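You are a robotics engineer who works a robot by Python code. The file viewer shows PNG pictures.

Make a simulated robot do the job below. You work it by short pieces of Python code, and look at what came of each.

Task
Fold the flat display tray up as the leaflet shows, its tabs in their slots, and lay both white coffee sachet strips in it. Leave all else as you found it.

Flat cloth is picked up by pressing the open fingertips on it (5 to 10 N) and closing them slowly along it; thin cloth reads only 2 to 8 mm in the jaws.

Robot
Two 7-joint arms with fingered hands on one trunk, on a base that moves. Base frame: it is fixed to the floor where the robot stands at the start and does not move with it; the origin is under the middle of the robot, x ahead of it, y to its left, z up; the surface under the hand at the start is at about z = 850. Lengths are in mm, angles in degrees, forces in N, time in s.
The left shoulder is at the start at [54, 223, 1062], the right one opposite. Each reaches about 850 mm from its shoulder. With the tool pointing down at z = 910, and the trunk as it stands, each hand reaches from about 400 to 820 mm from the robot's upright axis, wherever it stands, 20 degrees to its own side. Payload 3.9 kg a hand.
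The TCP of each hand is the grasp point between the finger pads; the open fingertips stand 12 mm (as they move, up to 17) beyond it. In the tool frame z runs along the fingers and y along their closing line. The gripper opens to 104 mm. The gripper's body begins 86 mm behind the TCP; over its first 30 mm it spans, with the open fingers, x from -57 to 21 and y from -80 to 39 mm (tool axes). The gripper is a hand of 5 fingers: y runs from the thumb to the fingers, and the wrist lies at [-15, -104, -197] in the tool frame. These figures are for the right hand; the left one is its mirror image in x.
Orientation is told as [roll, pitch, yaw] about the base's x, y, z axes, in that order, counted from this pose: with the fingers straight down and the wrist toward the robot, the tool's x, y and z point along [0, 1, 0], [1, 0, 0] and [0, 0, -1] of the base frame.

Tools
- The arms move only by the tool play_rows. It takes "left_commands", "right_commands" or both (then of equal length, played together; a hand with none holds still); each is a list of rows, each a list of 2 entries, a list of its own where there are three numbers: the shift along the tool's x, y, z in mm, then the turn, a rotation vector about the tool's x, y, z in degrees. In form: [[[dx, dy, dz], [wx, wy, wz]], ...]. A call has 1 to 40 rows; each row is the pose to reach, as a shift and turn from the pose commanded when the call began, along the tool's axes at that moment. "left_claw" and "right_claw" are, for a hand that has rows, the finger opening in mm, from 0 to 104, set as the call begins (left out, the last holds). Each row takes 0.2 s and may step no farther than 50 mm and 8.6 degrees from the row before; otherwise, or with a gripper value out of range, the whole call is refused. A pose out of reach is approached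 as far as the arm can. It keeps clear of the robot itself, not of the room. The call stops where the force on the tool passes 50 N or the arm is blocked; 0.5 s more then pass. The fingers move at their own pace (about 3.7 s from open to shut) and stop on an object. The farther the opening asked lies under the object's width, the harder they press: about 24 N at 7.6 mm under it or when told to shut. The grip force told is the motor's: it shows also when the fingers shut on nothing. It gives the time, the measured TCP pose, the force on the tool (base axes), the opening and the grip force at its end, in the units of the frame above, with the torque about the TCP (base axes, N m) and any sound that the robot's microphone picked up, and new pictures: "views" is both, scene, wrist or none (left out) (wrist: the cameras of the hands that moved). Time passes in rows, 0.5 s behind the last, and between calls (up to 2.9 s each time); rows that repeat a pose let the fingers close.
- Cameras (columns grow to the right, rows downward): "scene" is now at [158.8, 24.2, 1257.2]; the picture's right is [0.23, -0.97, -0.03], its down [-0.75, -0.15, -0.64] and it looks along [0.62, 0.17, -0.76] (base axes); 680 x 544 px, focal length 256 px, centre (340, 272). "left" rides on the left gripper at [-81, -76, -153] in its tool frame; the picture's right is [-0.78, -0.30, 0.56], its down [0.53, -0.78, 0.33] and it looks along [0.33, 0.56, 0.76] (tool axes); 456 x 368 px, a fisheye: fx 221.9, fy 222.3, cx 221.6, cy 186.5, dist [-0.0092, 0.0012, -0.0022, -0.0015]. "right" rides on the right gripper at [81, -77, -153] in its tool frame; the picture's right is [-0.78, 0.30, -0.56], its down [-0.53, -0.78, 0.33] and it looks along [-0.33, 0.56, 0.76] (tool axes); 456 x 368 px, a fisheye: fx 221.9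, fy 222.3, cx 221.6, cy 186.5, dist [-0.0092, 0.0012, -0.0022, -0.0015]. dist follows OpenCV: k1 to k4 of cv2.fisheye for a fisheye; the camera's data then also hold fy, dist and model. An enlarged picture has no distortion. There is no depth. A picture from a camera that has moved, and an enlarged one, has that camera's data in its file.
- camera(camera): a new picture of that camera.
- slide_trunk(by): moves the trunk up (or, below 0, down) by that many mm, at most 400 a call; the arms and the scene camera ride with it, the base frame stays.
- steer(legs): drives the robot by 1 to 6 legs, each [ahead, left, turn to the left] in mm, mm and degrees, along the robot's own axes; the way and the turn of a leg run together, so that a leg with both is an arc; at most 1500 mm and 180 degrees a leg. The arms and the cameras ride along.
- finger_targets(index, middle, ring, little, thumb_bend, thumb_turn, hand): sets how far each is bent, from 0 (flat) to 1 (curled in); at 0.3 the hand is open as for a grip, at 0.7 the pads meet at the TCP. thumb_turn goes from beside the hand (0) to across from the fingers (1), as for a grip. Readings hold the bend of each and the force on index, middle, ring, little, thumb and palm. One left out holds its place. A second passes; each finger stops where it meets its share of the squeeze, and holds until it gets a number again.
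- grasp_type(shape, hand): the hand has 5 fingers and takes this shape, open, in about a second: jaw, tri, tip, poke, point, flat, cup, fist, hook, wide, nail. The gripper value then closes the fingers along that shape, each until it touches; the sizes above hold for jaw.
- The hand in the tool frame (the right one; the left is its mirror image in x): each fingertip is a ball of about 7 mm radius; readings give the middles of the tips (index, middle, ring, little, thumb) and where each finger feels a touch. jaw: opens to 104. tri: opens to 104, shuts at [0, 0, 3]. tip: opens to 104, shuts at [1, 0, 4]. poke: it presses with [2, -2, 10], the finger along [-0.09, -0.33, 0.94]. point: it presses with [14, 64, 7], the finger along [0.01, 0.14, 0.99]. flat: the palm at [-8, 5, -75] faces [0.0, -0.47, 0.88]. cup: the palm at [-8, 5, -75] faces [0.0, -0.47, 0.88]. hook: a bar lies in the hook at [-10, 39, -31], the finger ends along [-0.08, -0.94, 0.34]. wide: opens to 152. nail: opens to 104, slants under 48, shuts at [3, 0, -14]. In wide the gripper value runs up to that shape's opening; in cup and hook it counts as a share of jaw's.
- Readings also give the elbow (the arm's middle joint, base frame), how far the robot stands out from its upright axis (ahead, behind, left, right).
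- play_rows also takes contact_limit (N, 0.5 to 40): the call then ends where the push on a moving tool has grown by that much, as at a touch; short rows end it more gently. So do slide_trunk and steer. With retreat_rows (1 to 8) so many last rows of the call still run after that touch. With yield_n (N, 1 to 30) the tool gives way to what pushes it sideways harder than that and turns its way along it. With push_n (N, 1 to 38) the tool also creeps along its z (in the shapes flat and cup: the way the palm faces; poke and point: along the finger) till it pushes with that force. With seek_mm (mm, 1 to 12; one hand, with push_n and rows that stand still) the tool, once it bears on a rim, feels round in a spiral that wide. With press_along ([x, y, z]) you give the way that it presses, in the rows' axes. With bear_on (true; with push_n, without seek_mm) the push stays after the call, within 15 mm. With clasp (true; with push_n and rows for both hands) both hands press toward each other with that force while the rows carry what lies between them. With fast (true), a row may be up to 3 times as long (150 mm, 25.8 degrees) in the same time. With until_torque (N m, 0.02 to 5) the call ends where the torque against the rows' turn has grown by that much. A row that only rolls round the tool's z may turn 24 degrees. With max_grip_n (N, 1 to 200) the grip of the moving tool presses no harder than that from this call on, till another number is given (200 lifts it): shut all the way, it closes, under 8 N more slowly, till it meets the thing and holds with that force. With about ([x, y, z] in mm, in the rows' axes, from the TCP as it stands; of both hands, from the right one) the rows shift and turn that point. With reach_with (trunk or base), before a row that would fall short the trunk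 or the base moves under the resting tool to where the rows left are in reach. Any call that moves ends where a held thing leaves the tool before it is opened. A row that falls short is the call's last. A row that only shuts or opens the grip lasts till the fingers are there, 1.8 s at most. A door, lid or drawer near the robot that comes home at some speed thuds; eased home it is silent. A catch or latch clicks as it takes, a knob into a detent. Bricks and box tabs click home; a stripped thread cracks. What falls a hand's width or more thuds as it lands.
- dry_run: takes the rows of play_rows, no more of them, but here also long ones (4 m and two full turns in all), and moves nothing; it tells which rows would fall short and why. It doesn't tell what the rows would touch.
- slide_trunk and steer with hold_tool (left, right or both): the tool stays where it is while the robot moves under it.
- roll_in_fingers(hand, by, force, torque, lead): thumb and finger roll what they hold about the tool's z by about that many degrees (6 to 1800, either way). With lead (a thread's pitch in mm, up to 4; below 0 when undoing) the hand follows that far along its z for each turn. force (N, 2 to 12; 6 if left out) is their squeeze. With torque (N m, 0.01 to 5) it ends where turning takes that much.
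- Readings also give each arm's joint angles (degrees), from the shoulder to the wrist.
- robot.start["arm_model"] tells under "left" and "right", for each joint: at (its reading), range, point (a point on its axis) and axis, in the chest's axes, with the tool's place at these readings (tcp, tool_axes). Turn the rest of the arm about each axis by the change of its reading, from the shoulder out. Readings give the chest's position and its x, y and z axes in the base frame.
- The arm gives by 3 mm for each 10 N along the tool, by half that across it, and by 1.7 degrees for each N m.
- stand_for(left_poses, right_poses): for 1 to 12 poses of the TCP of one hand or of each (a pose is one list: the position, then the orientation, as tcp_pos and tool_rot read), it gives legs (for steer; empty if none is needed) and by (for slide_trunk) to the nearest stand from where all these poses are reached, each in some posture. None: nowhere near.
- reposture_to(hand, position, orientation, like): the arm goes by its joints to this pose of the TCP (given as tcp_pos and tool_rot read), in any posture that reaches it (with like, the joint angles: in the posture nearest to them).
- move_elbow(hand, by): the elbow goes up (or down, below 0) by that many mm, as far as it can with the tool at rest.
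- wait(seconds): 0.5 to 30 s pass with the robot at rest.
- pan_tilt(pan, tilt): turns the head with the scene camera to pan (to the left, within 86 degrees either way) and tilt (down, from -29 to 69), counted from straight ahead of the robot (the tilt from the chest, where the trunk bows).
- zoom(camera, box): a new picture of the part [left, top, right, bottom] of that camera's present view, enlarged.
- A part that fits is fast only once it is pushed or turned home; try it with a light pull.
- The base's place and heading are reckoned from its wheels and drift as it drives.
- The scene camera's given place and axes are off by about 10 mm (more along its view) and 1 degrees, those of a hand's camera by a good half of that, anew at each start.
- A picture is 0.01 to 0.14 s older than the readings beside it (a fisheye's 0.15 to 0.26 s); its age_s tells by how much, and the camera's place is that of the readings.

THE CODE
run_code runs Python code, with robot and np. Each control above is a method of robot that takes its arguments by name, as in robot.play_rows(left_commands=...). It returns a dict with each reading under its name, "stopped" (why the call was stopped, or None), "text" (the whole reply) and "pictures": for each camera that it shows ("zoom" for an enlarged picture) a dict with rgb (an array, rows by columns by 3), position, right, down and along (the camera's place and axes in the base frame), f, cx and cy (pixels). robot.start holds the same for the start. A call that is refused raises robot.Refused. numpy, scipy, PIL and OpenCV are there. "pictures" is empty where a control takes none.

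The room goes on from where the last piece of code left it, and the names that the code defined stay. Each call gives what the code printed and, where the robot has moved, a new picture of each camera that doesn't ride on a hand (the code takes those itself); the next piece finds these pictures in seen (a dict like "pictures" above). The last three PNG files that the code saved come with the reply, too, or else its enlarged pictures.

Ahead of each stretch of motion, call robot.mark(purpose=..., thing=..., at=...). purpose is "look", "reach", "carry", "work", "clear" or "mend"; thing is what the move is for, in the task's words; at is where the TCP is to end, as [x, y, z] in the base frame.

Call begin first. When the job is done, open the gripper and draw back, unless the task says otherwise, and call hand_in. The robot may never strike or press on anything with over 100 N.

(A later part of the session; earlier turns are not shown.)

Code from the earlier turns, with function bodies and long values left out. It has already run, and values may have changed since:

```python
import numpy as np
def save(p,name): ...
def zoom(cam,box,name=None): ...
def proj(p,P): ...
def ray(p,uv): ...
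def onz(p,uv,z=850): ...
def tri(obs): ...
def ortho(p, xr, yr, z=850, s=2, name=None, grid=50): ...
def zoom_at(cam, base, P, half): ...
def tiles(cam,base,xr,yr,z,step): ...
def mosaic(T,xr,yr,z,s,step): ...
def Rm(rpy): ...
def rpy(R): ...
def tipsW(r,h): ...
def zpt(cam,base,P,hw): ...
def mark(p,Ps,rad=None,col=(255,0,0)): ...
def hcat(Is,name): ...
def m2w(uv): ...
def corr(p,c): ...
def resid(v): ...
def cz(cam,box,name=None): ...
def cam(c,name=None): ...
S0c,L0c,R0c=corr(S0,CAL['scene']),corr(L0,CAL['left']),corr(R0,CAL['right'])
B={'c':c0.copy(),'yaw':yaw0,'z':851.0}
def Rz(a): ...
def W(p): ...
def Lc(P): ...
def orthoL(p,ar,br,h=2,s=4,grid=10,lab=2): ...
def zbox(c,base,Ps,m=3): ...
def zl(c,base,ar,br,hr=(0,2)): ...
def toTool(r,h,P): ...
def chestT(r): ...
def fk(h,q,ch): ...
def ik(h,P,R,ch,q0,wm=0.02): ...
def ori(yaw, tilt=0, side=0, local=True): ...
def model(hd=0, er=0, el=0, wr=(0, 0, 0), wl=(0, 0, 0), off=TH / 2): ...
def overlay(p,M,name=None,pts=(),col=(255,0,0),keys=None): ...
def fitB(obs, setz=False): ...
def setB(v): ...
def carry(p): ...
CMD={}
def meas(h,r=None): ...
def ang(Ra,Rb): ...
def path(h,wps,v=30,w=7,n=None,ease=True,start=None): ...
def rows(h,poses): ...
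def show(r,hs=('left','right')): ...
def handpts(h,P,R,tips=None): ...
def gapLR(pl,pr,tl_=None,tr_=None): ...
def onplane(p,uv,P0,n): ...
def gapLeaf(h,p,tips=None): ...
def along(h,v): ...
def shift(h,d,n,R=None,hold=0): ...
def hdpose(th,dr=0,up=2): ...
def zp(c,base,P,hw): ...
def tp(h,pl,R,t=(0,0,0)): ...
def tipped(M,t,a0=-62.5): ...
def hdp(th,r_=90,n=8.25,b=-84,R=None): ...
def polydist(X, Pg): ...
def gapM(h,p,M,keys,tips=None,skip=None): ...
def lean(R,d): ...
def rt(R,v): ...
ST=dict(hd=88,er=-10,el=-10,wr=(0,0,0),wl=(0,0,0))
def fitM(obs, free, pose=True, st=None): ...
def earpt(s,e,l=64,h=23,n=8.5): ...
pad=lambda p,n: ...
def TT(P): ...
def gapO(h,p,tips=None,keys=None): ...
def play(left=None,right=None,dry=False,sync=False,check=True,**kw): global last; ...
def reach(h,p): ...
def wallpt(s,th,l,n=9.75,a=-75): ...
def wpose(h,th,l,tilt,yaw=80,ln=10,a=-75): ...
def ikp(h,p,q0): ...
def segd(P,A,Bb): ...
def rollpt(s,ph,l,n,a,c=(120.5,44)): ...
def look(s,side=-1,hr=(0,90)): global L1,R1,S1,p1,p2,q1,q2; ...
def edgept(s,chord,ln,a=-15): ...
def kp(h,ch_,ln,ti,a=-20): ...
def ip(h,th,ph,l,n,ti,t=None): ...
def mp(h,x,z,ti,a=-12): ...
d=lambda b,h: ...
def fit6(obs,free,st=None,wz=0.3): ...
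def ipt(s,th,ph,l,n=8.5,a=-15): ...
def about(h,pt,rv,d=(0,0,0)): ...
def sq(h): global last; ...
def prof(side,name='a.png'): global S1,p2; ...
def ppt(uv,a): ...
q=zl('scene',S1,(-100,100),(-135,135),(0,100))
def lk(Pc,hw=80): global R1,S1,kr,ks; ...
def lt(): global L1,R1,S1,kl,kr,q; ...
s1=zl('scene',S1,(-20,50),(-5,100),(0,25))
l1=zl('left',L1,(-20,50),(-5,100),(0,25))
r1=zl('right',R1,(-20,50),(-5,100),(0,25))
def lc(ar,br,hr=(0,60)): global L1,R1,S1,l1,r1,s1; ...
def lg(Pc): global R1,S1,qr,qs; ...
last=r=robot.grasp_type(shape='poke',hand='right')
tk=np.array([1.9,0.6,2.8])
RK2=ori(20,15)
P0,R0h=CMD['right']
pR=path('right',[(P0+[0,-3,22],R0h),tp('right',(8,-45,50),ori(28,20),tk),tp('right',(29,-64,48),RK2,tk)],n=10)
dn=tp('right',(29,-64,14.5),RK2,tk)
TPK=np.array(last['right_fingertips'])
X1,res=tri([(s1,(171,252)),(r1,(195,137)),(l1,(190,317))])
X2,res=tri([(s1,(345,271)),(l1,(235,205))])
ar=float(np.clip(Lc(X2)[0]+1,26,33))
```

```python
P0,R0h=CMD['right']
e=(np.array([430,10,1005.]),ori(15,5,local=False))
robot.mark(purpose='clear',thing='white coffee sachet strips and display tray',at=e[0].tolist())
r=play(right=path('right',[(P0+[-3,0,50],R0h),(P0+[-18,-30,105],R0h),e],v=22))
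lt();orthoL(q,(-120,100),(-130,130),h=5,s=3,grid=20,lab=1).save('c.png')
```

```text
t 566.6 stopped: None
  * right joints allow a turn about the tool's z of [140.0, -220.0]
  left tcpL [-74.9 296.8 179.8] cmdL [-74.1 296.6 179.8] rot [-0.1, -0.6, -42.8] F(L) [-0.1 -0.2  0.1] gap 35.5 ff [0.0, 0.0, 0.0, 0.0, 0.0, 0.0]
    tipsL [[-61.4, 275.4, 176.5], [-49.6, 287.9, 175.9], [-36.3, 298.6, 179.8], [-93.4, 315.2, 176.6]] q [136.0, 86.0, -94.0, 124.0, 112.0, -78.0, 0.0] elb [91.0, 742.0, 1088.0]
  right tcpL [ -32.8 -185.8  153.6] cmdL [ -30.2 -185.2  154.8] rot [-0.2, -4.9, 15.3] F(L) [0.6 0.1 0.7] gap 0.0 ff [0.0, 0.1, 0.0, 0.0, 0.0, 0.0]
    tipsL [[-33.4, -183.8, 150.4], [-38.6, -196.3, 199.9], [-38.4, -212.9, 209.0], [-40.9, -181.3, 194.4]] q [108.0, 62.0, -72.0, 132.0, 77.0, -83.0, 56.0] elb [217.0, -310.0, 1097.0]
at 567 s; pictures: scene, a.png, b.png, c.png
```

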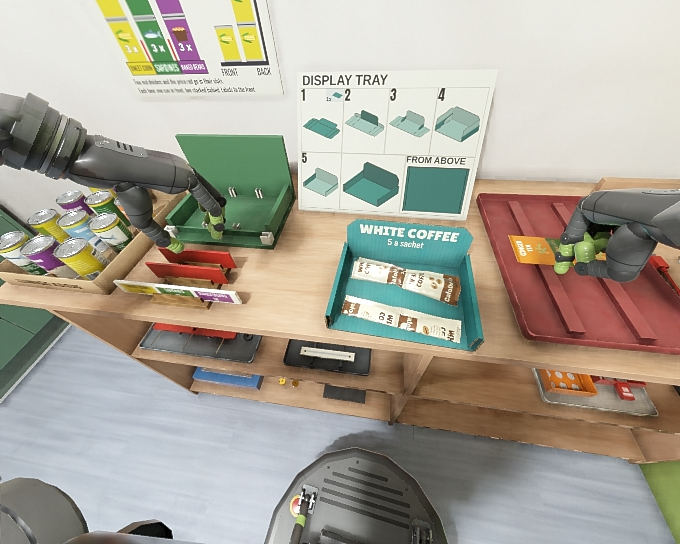

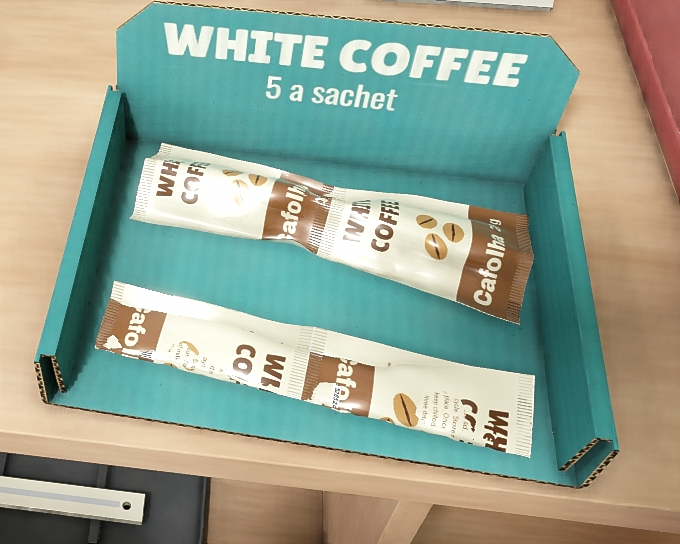

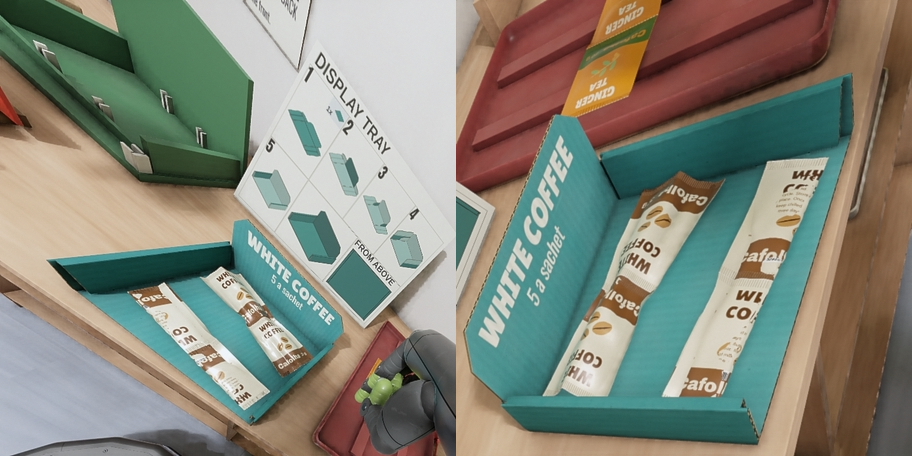

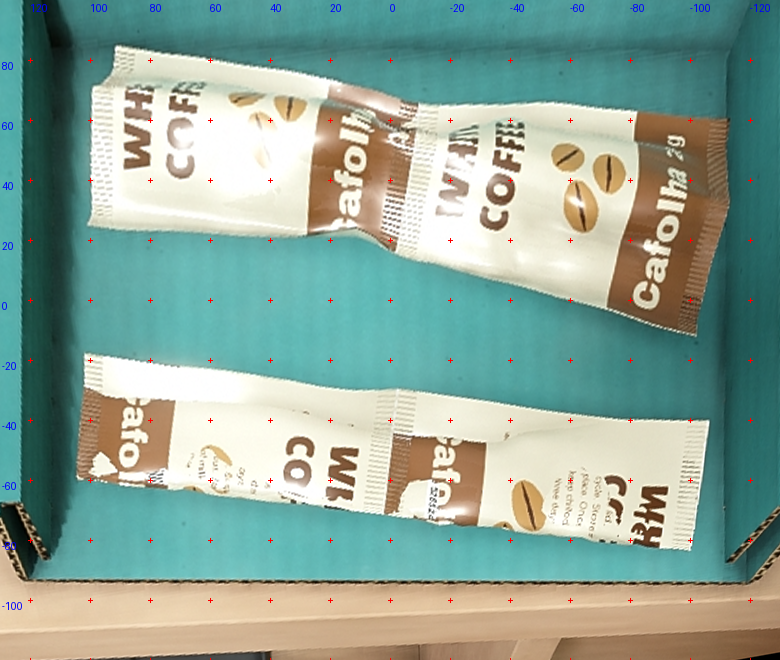

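```python
last=r=robot.grasp_type(shape='jaw',hand='right')
PL,RL=CMD['left'];PR,RR=CMD['right']
r=play(path('left',[(PL+[-10,0,15],RL)],n=12),path('right',[(PR+[-20,-60,20],RR)],n=12),left_claw=104)
S1=cam('scene');L1=cam('left');R1=cam('right')
q=zl('scene',S1,(-100,100),(-135,135),(0,100));overlay(q,{},'a.png')
hcat([overlay(zl('right',R1,(-88,88),(105,120),(0,45)),{}),overlay(zl('left',L1,(-88,88),(-120,-105),(0,45)),{}),overlay(zl('left',L1,(60,110),(-120,120),(0,100)),model(**ST),keys=['hd'])],'b.png')
hcat([overlay(S0c,{}),overlay(S1,{})],'c.png')
```

```text
t 570.9 stopped: None
  * left joints allow a turn about the tool's z of [170.0, -170.0]
  * right joints allow a turn about the tool's z of [140.0, -210.0]
  left tcpL [-84.4 298.6 194.9] cmdL [-84.  296.9 194.8] rot [0.0, -0.6, -42.8] F(L) [0.3 0.1 0. ] gap 96.5 ff [0.0, 0.0, 0.1, 0.1, 0.0, 0.0]
    tipsL [[-47.2, 253.7, 192.1], [-34.7, 264.6, 191.6], [-21.9, 276.9, 195.3], [-126.6, 339.9, 193.2]] q [137.0, 86.0, -92.0, 123.0, 114.0, -81.0, 1.0] elb [89.0, 743.0, 1093.0]
  right tcpL [ -53.1 -245.7  173.4] cmdL [ -52.3 -244.4  174.8] rot [0.0, -4.9, 15.0] F(L) [-0.2  0.7  0.7] gap 101.8 ff [0.0, 0.0, 0.0, 0.0, 0.0, 0.1]
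    tipsL [[1.8, -226.8, 175.4], [6.6, -243.2, 174.6], [10.2, -258.7, 177.0], [-110.3, -259.7, 165.9]] q [109.0, 74.0, -67.0, 132.0, 85.0, -82.0, 45.0] elb [157.0, -340.0, 1090.0]
at 573 s; pictures: scene, a.png, b.png, c.png
```

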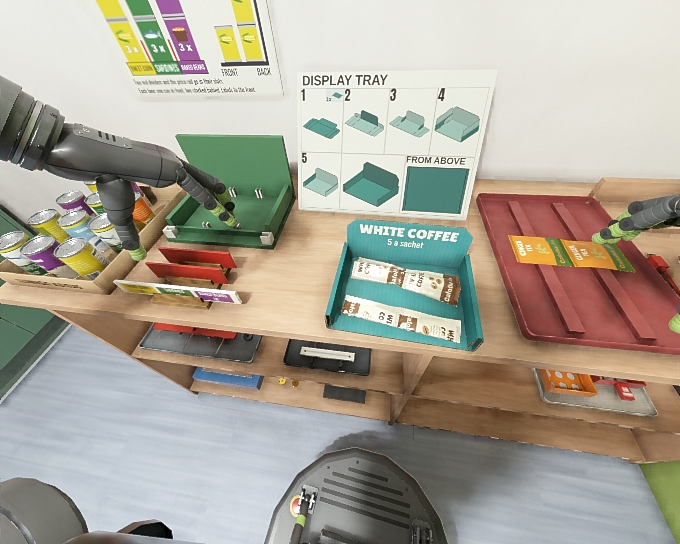

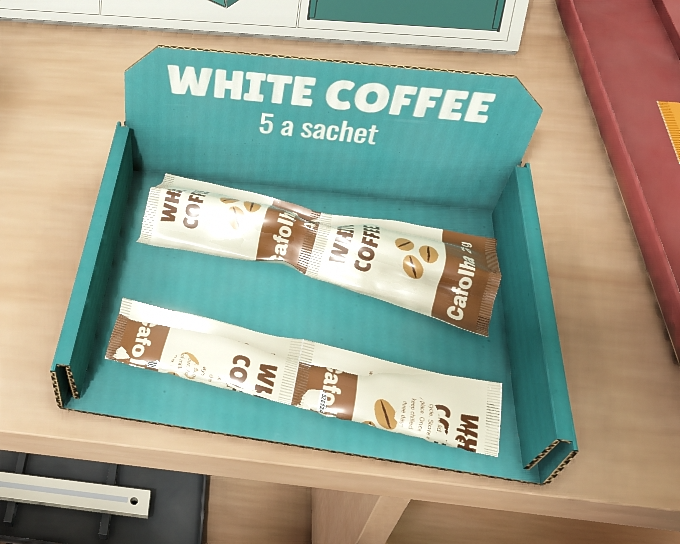

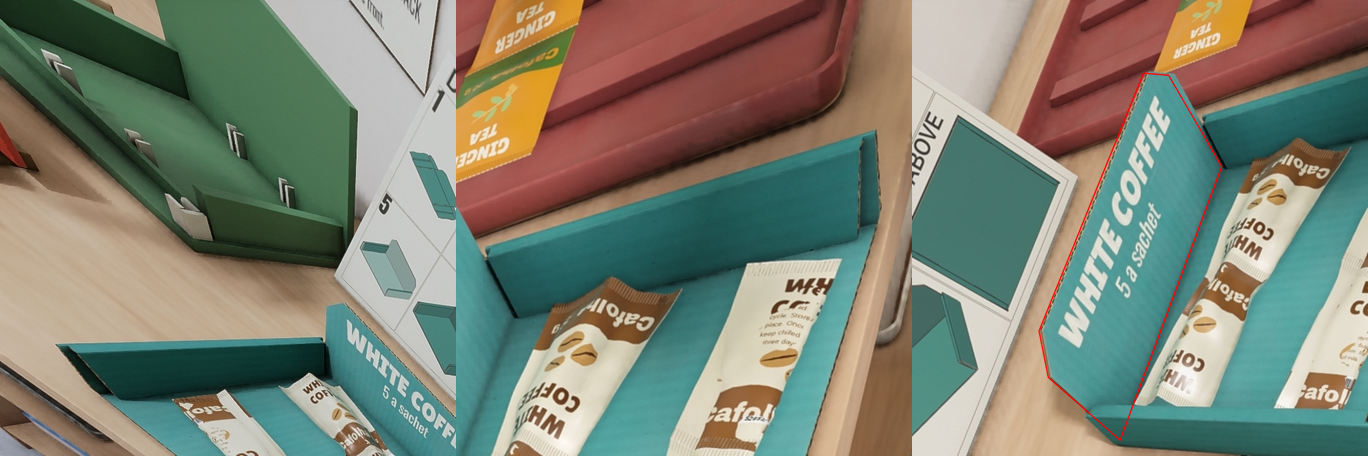

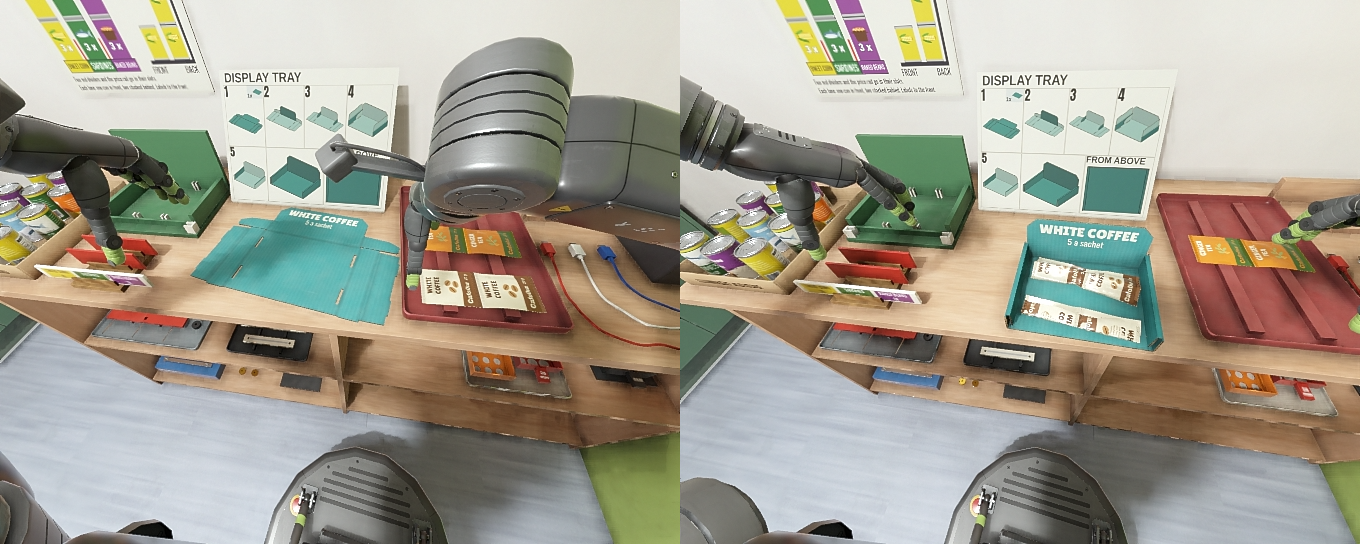

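```python
prof(1,'a.png');prof(-1,'b.png')
hcat([overlay(zp('right',R1,W((-50,113,4)),22),{}),overlay(zp('right',R1,W((45,113,4)),22),{}),overlay(zl('left',L1,(-90,-20),(-122,-108),(0,12)),{})],'c.png')
```

```text
Traceback (most recent call last):
  File "code161", line 2, in <module>
    hcat([overlay(zp('right',R1,W((-50,113,4)),22),{}),overlay(zp('right',R1,W((45,113,4)),22),{}),overlay(zl('left',L1,(-90,-20),(-122,-108),(0,12)),{})],'c.png')
                  ~~^^^^^^^^^^^^^^^^^^^^^^^^^^^^^^
  File "code29", line 3, in zp
    def zp(c,base,P,hw): return corr(zpt(c,base,P,hw),CAL[c])
                                     ~~~^^^^^^^^^^^^^
  File "code10", line 9, in zpt
    u,v=proj(base,P); return zoom(cam,[int(u-hw),int(v-hw),int(u+hw),int(v+hw)])
                             ~~~~^^^^^^^^^^^^^^^^^^^^^^^^^^^^^^^^^^^^^^^^^^^^^^^
  File "code4", line 3, in zoom
    r=robot.zoom(camera=cam,box=box); p=r['pictures']['zoom']
Refused: -3 is not a number from 0 to 456
at 576 s; pictures: a.png, b.png
```

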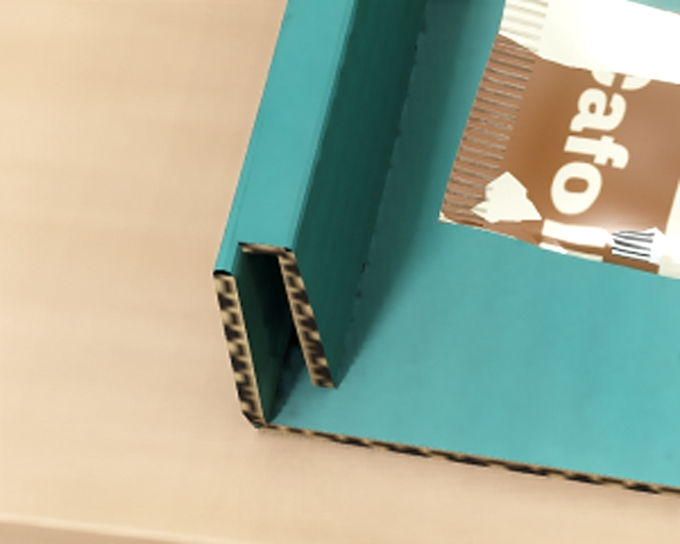

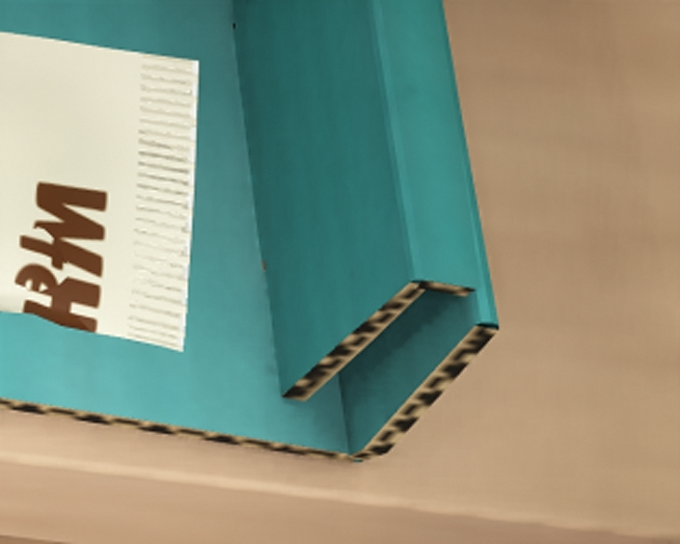

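Request:
hand_in()

```text
Handed in.
```

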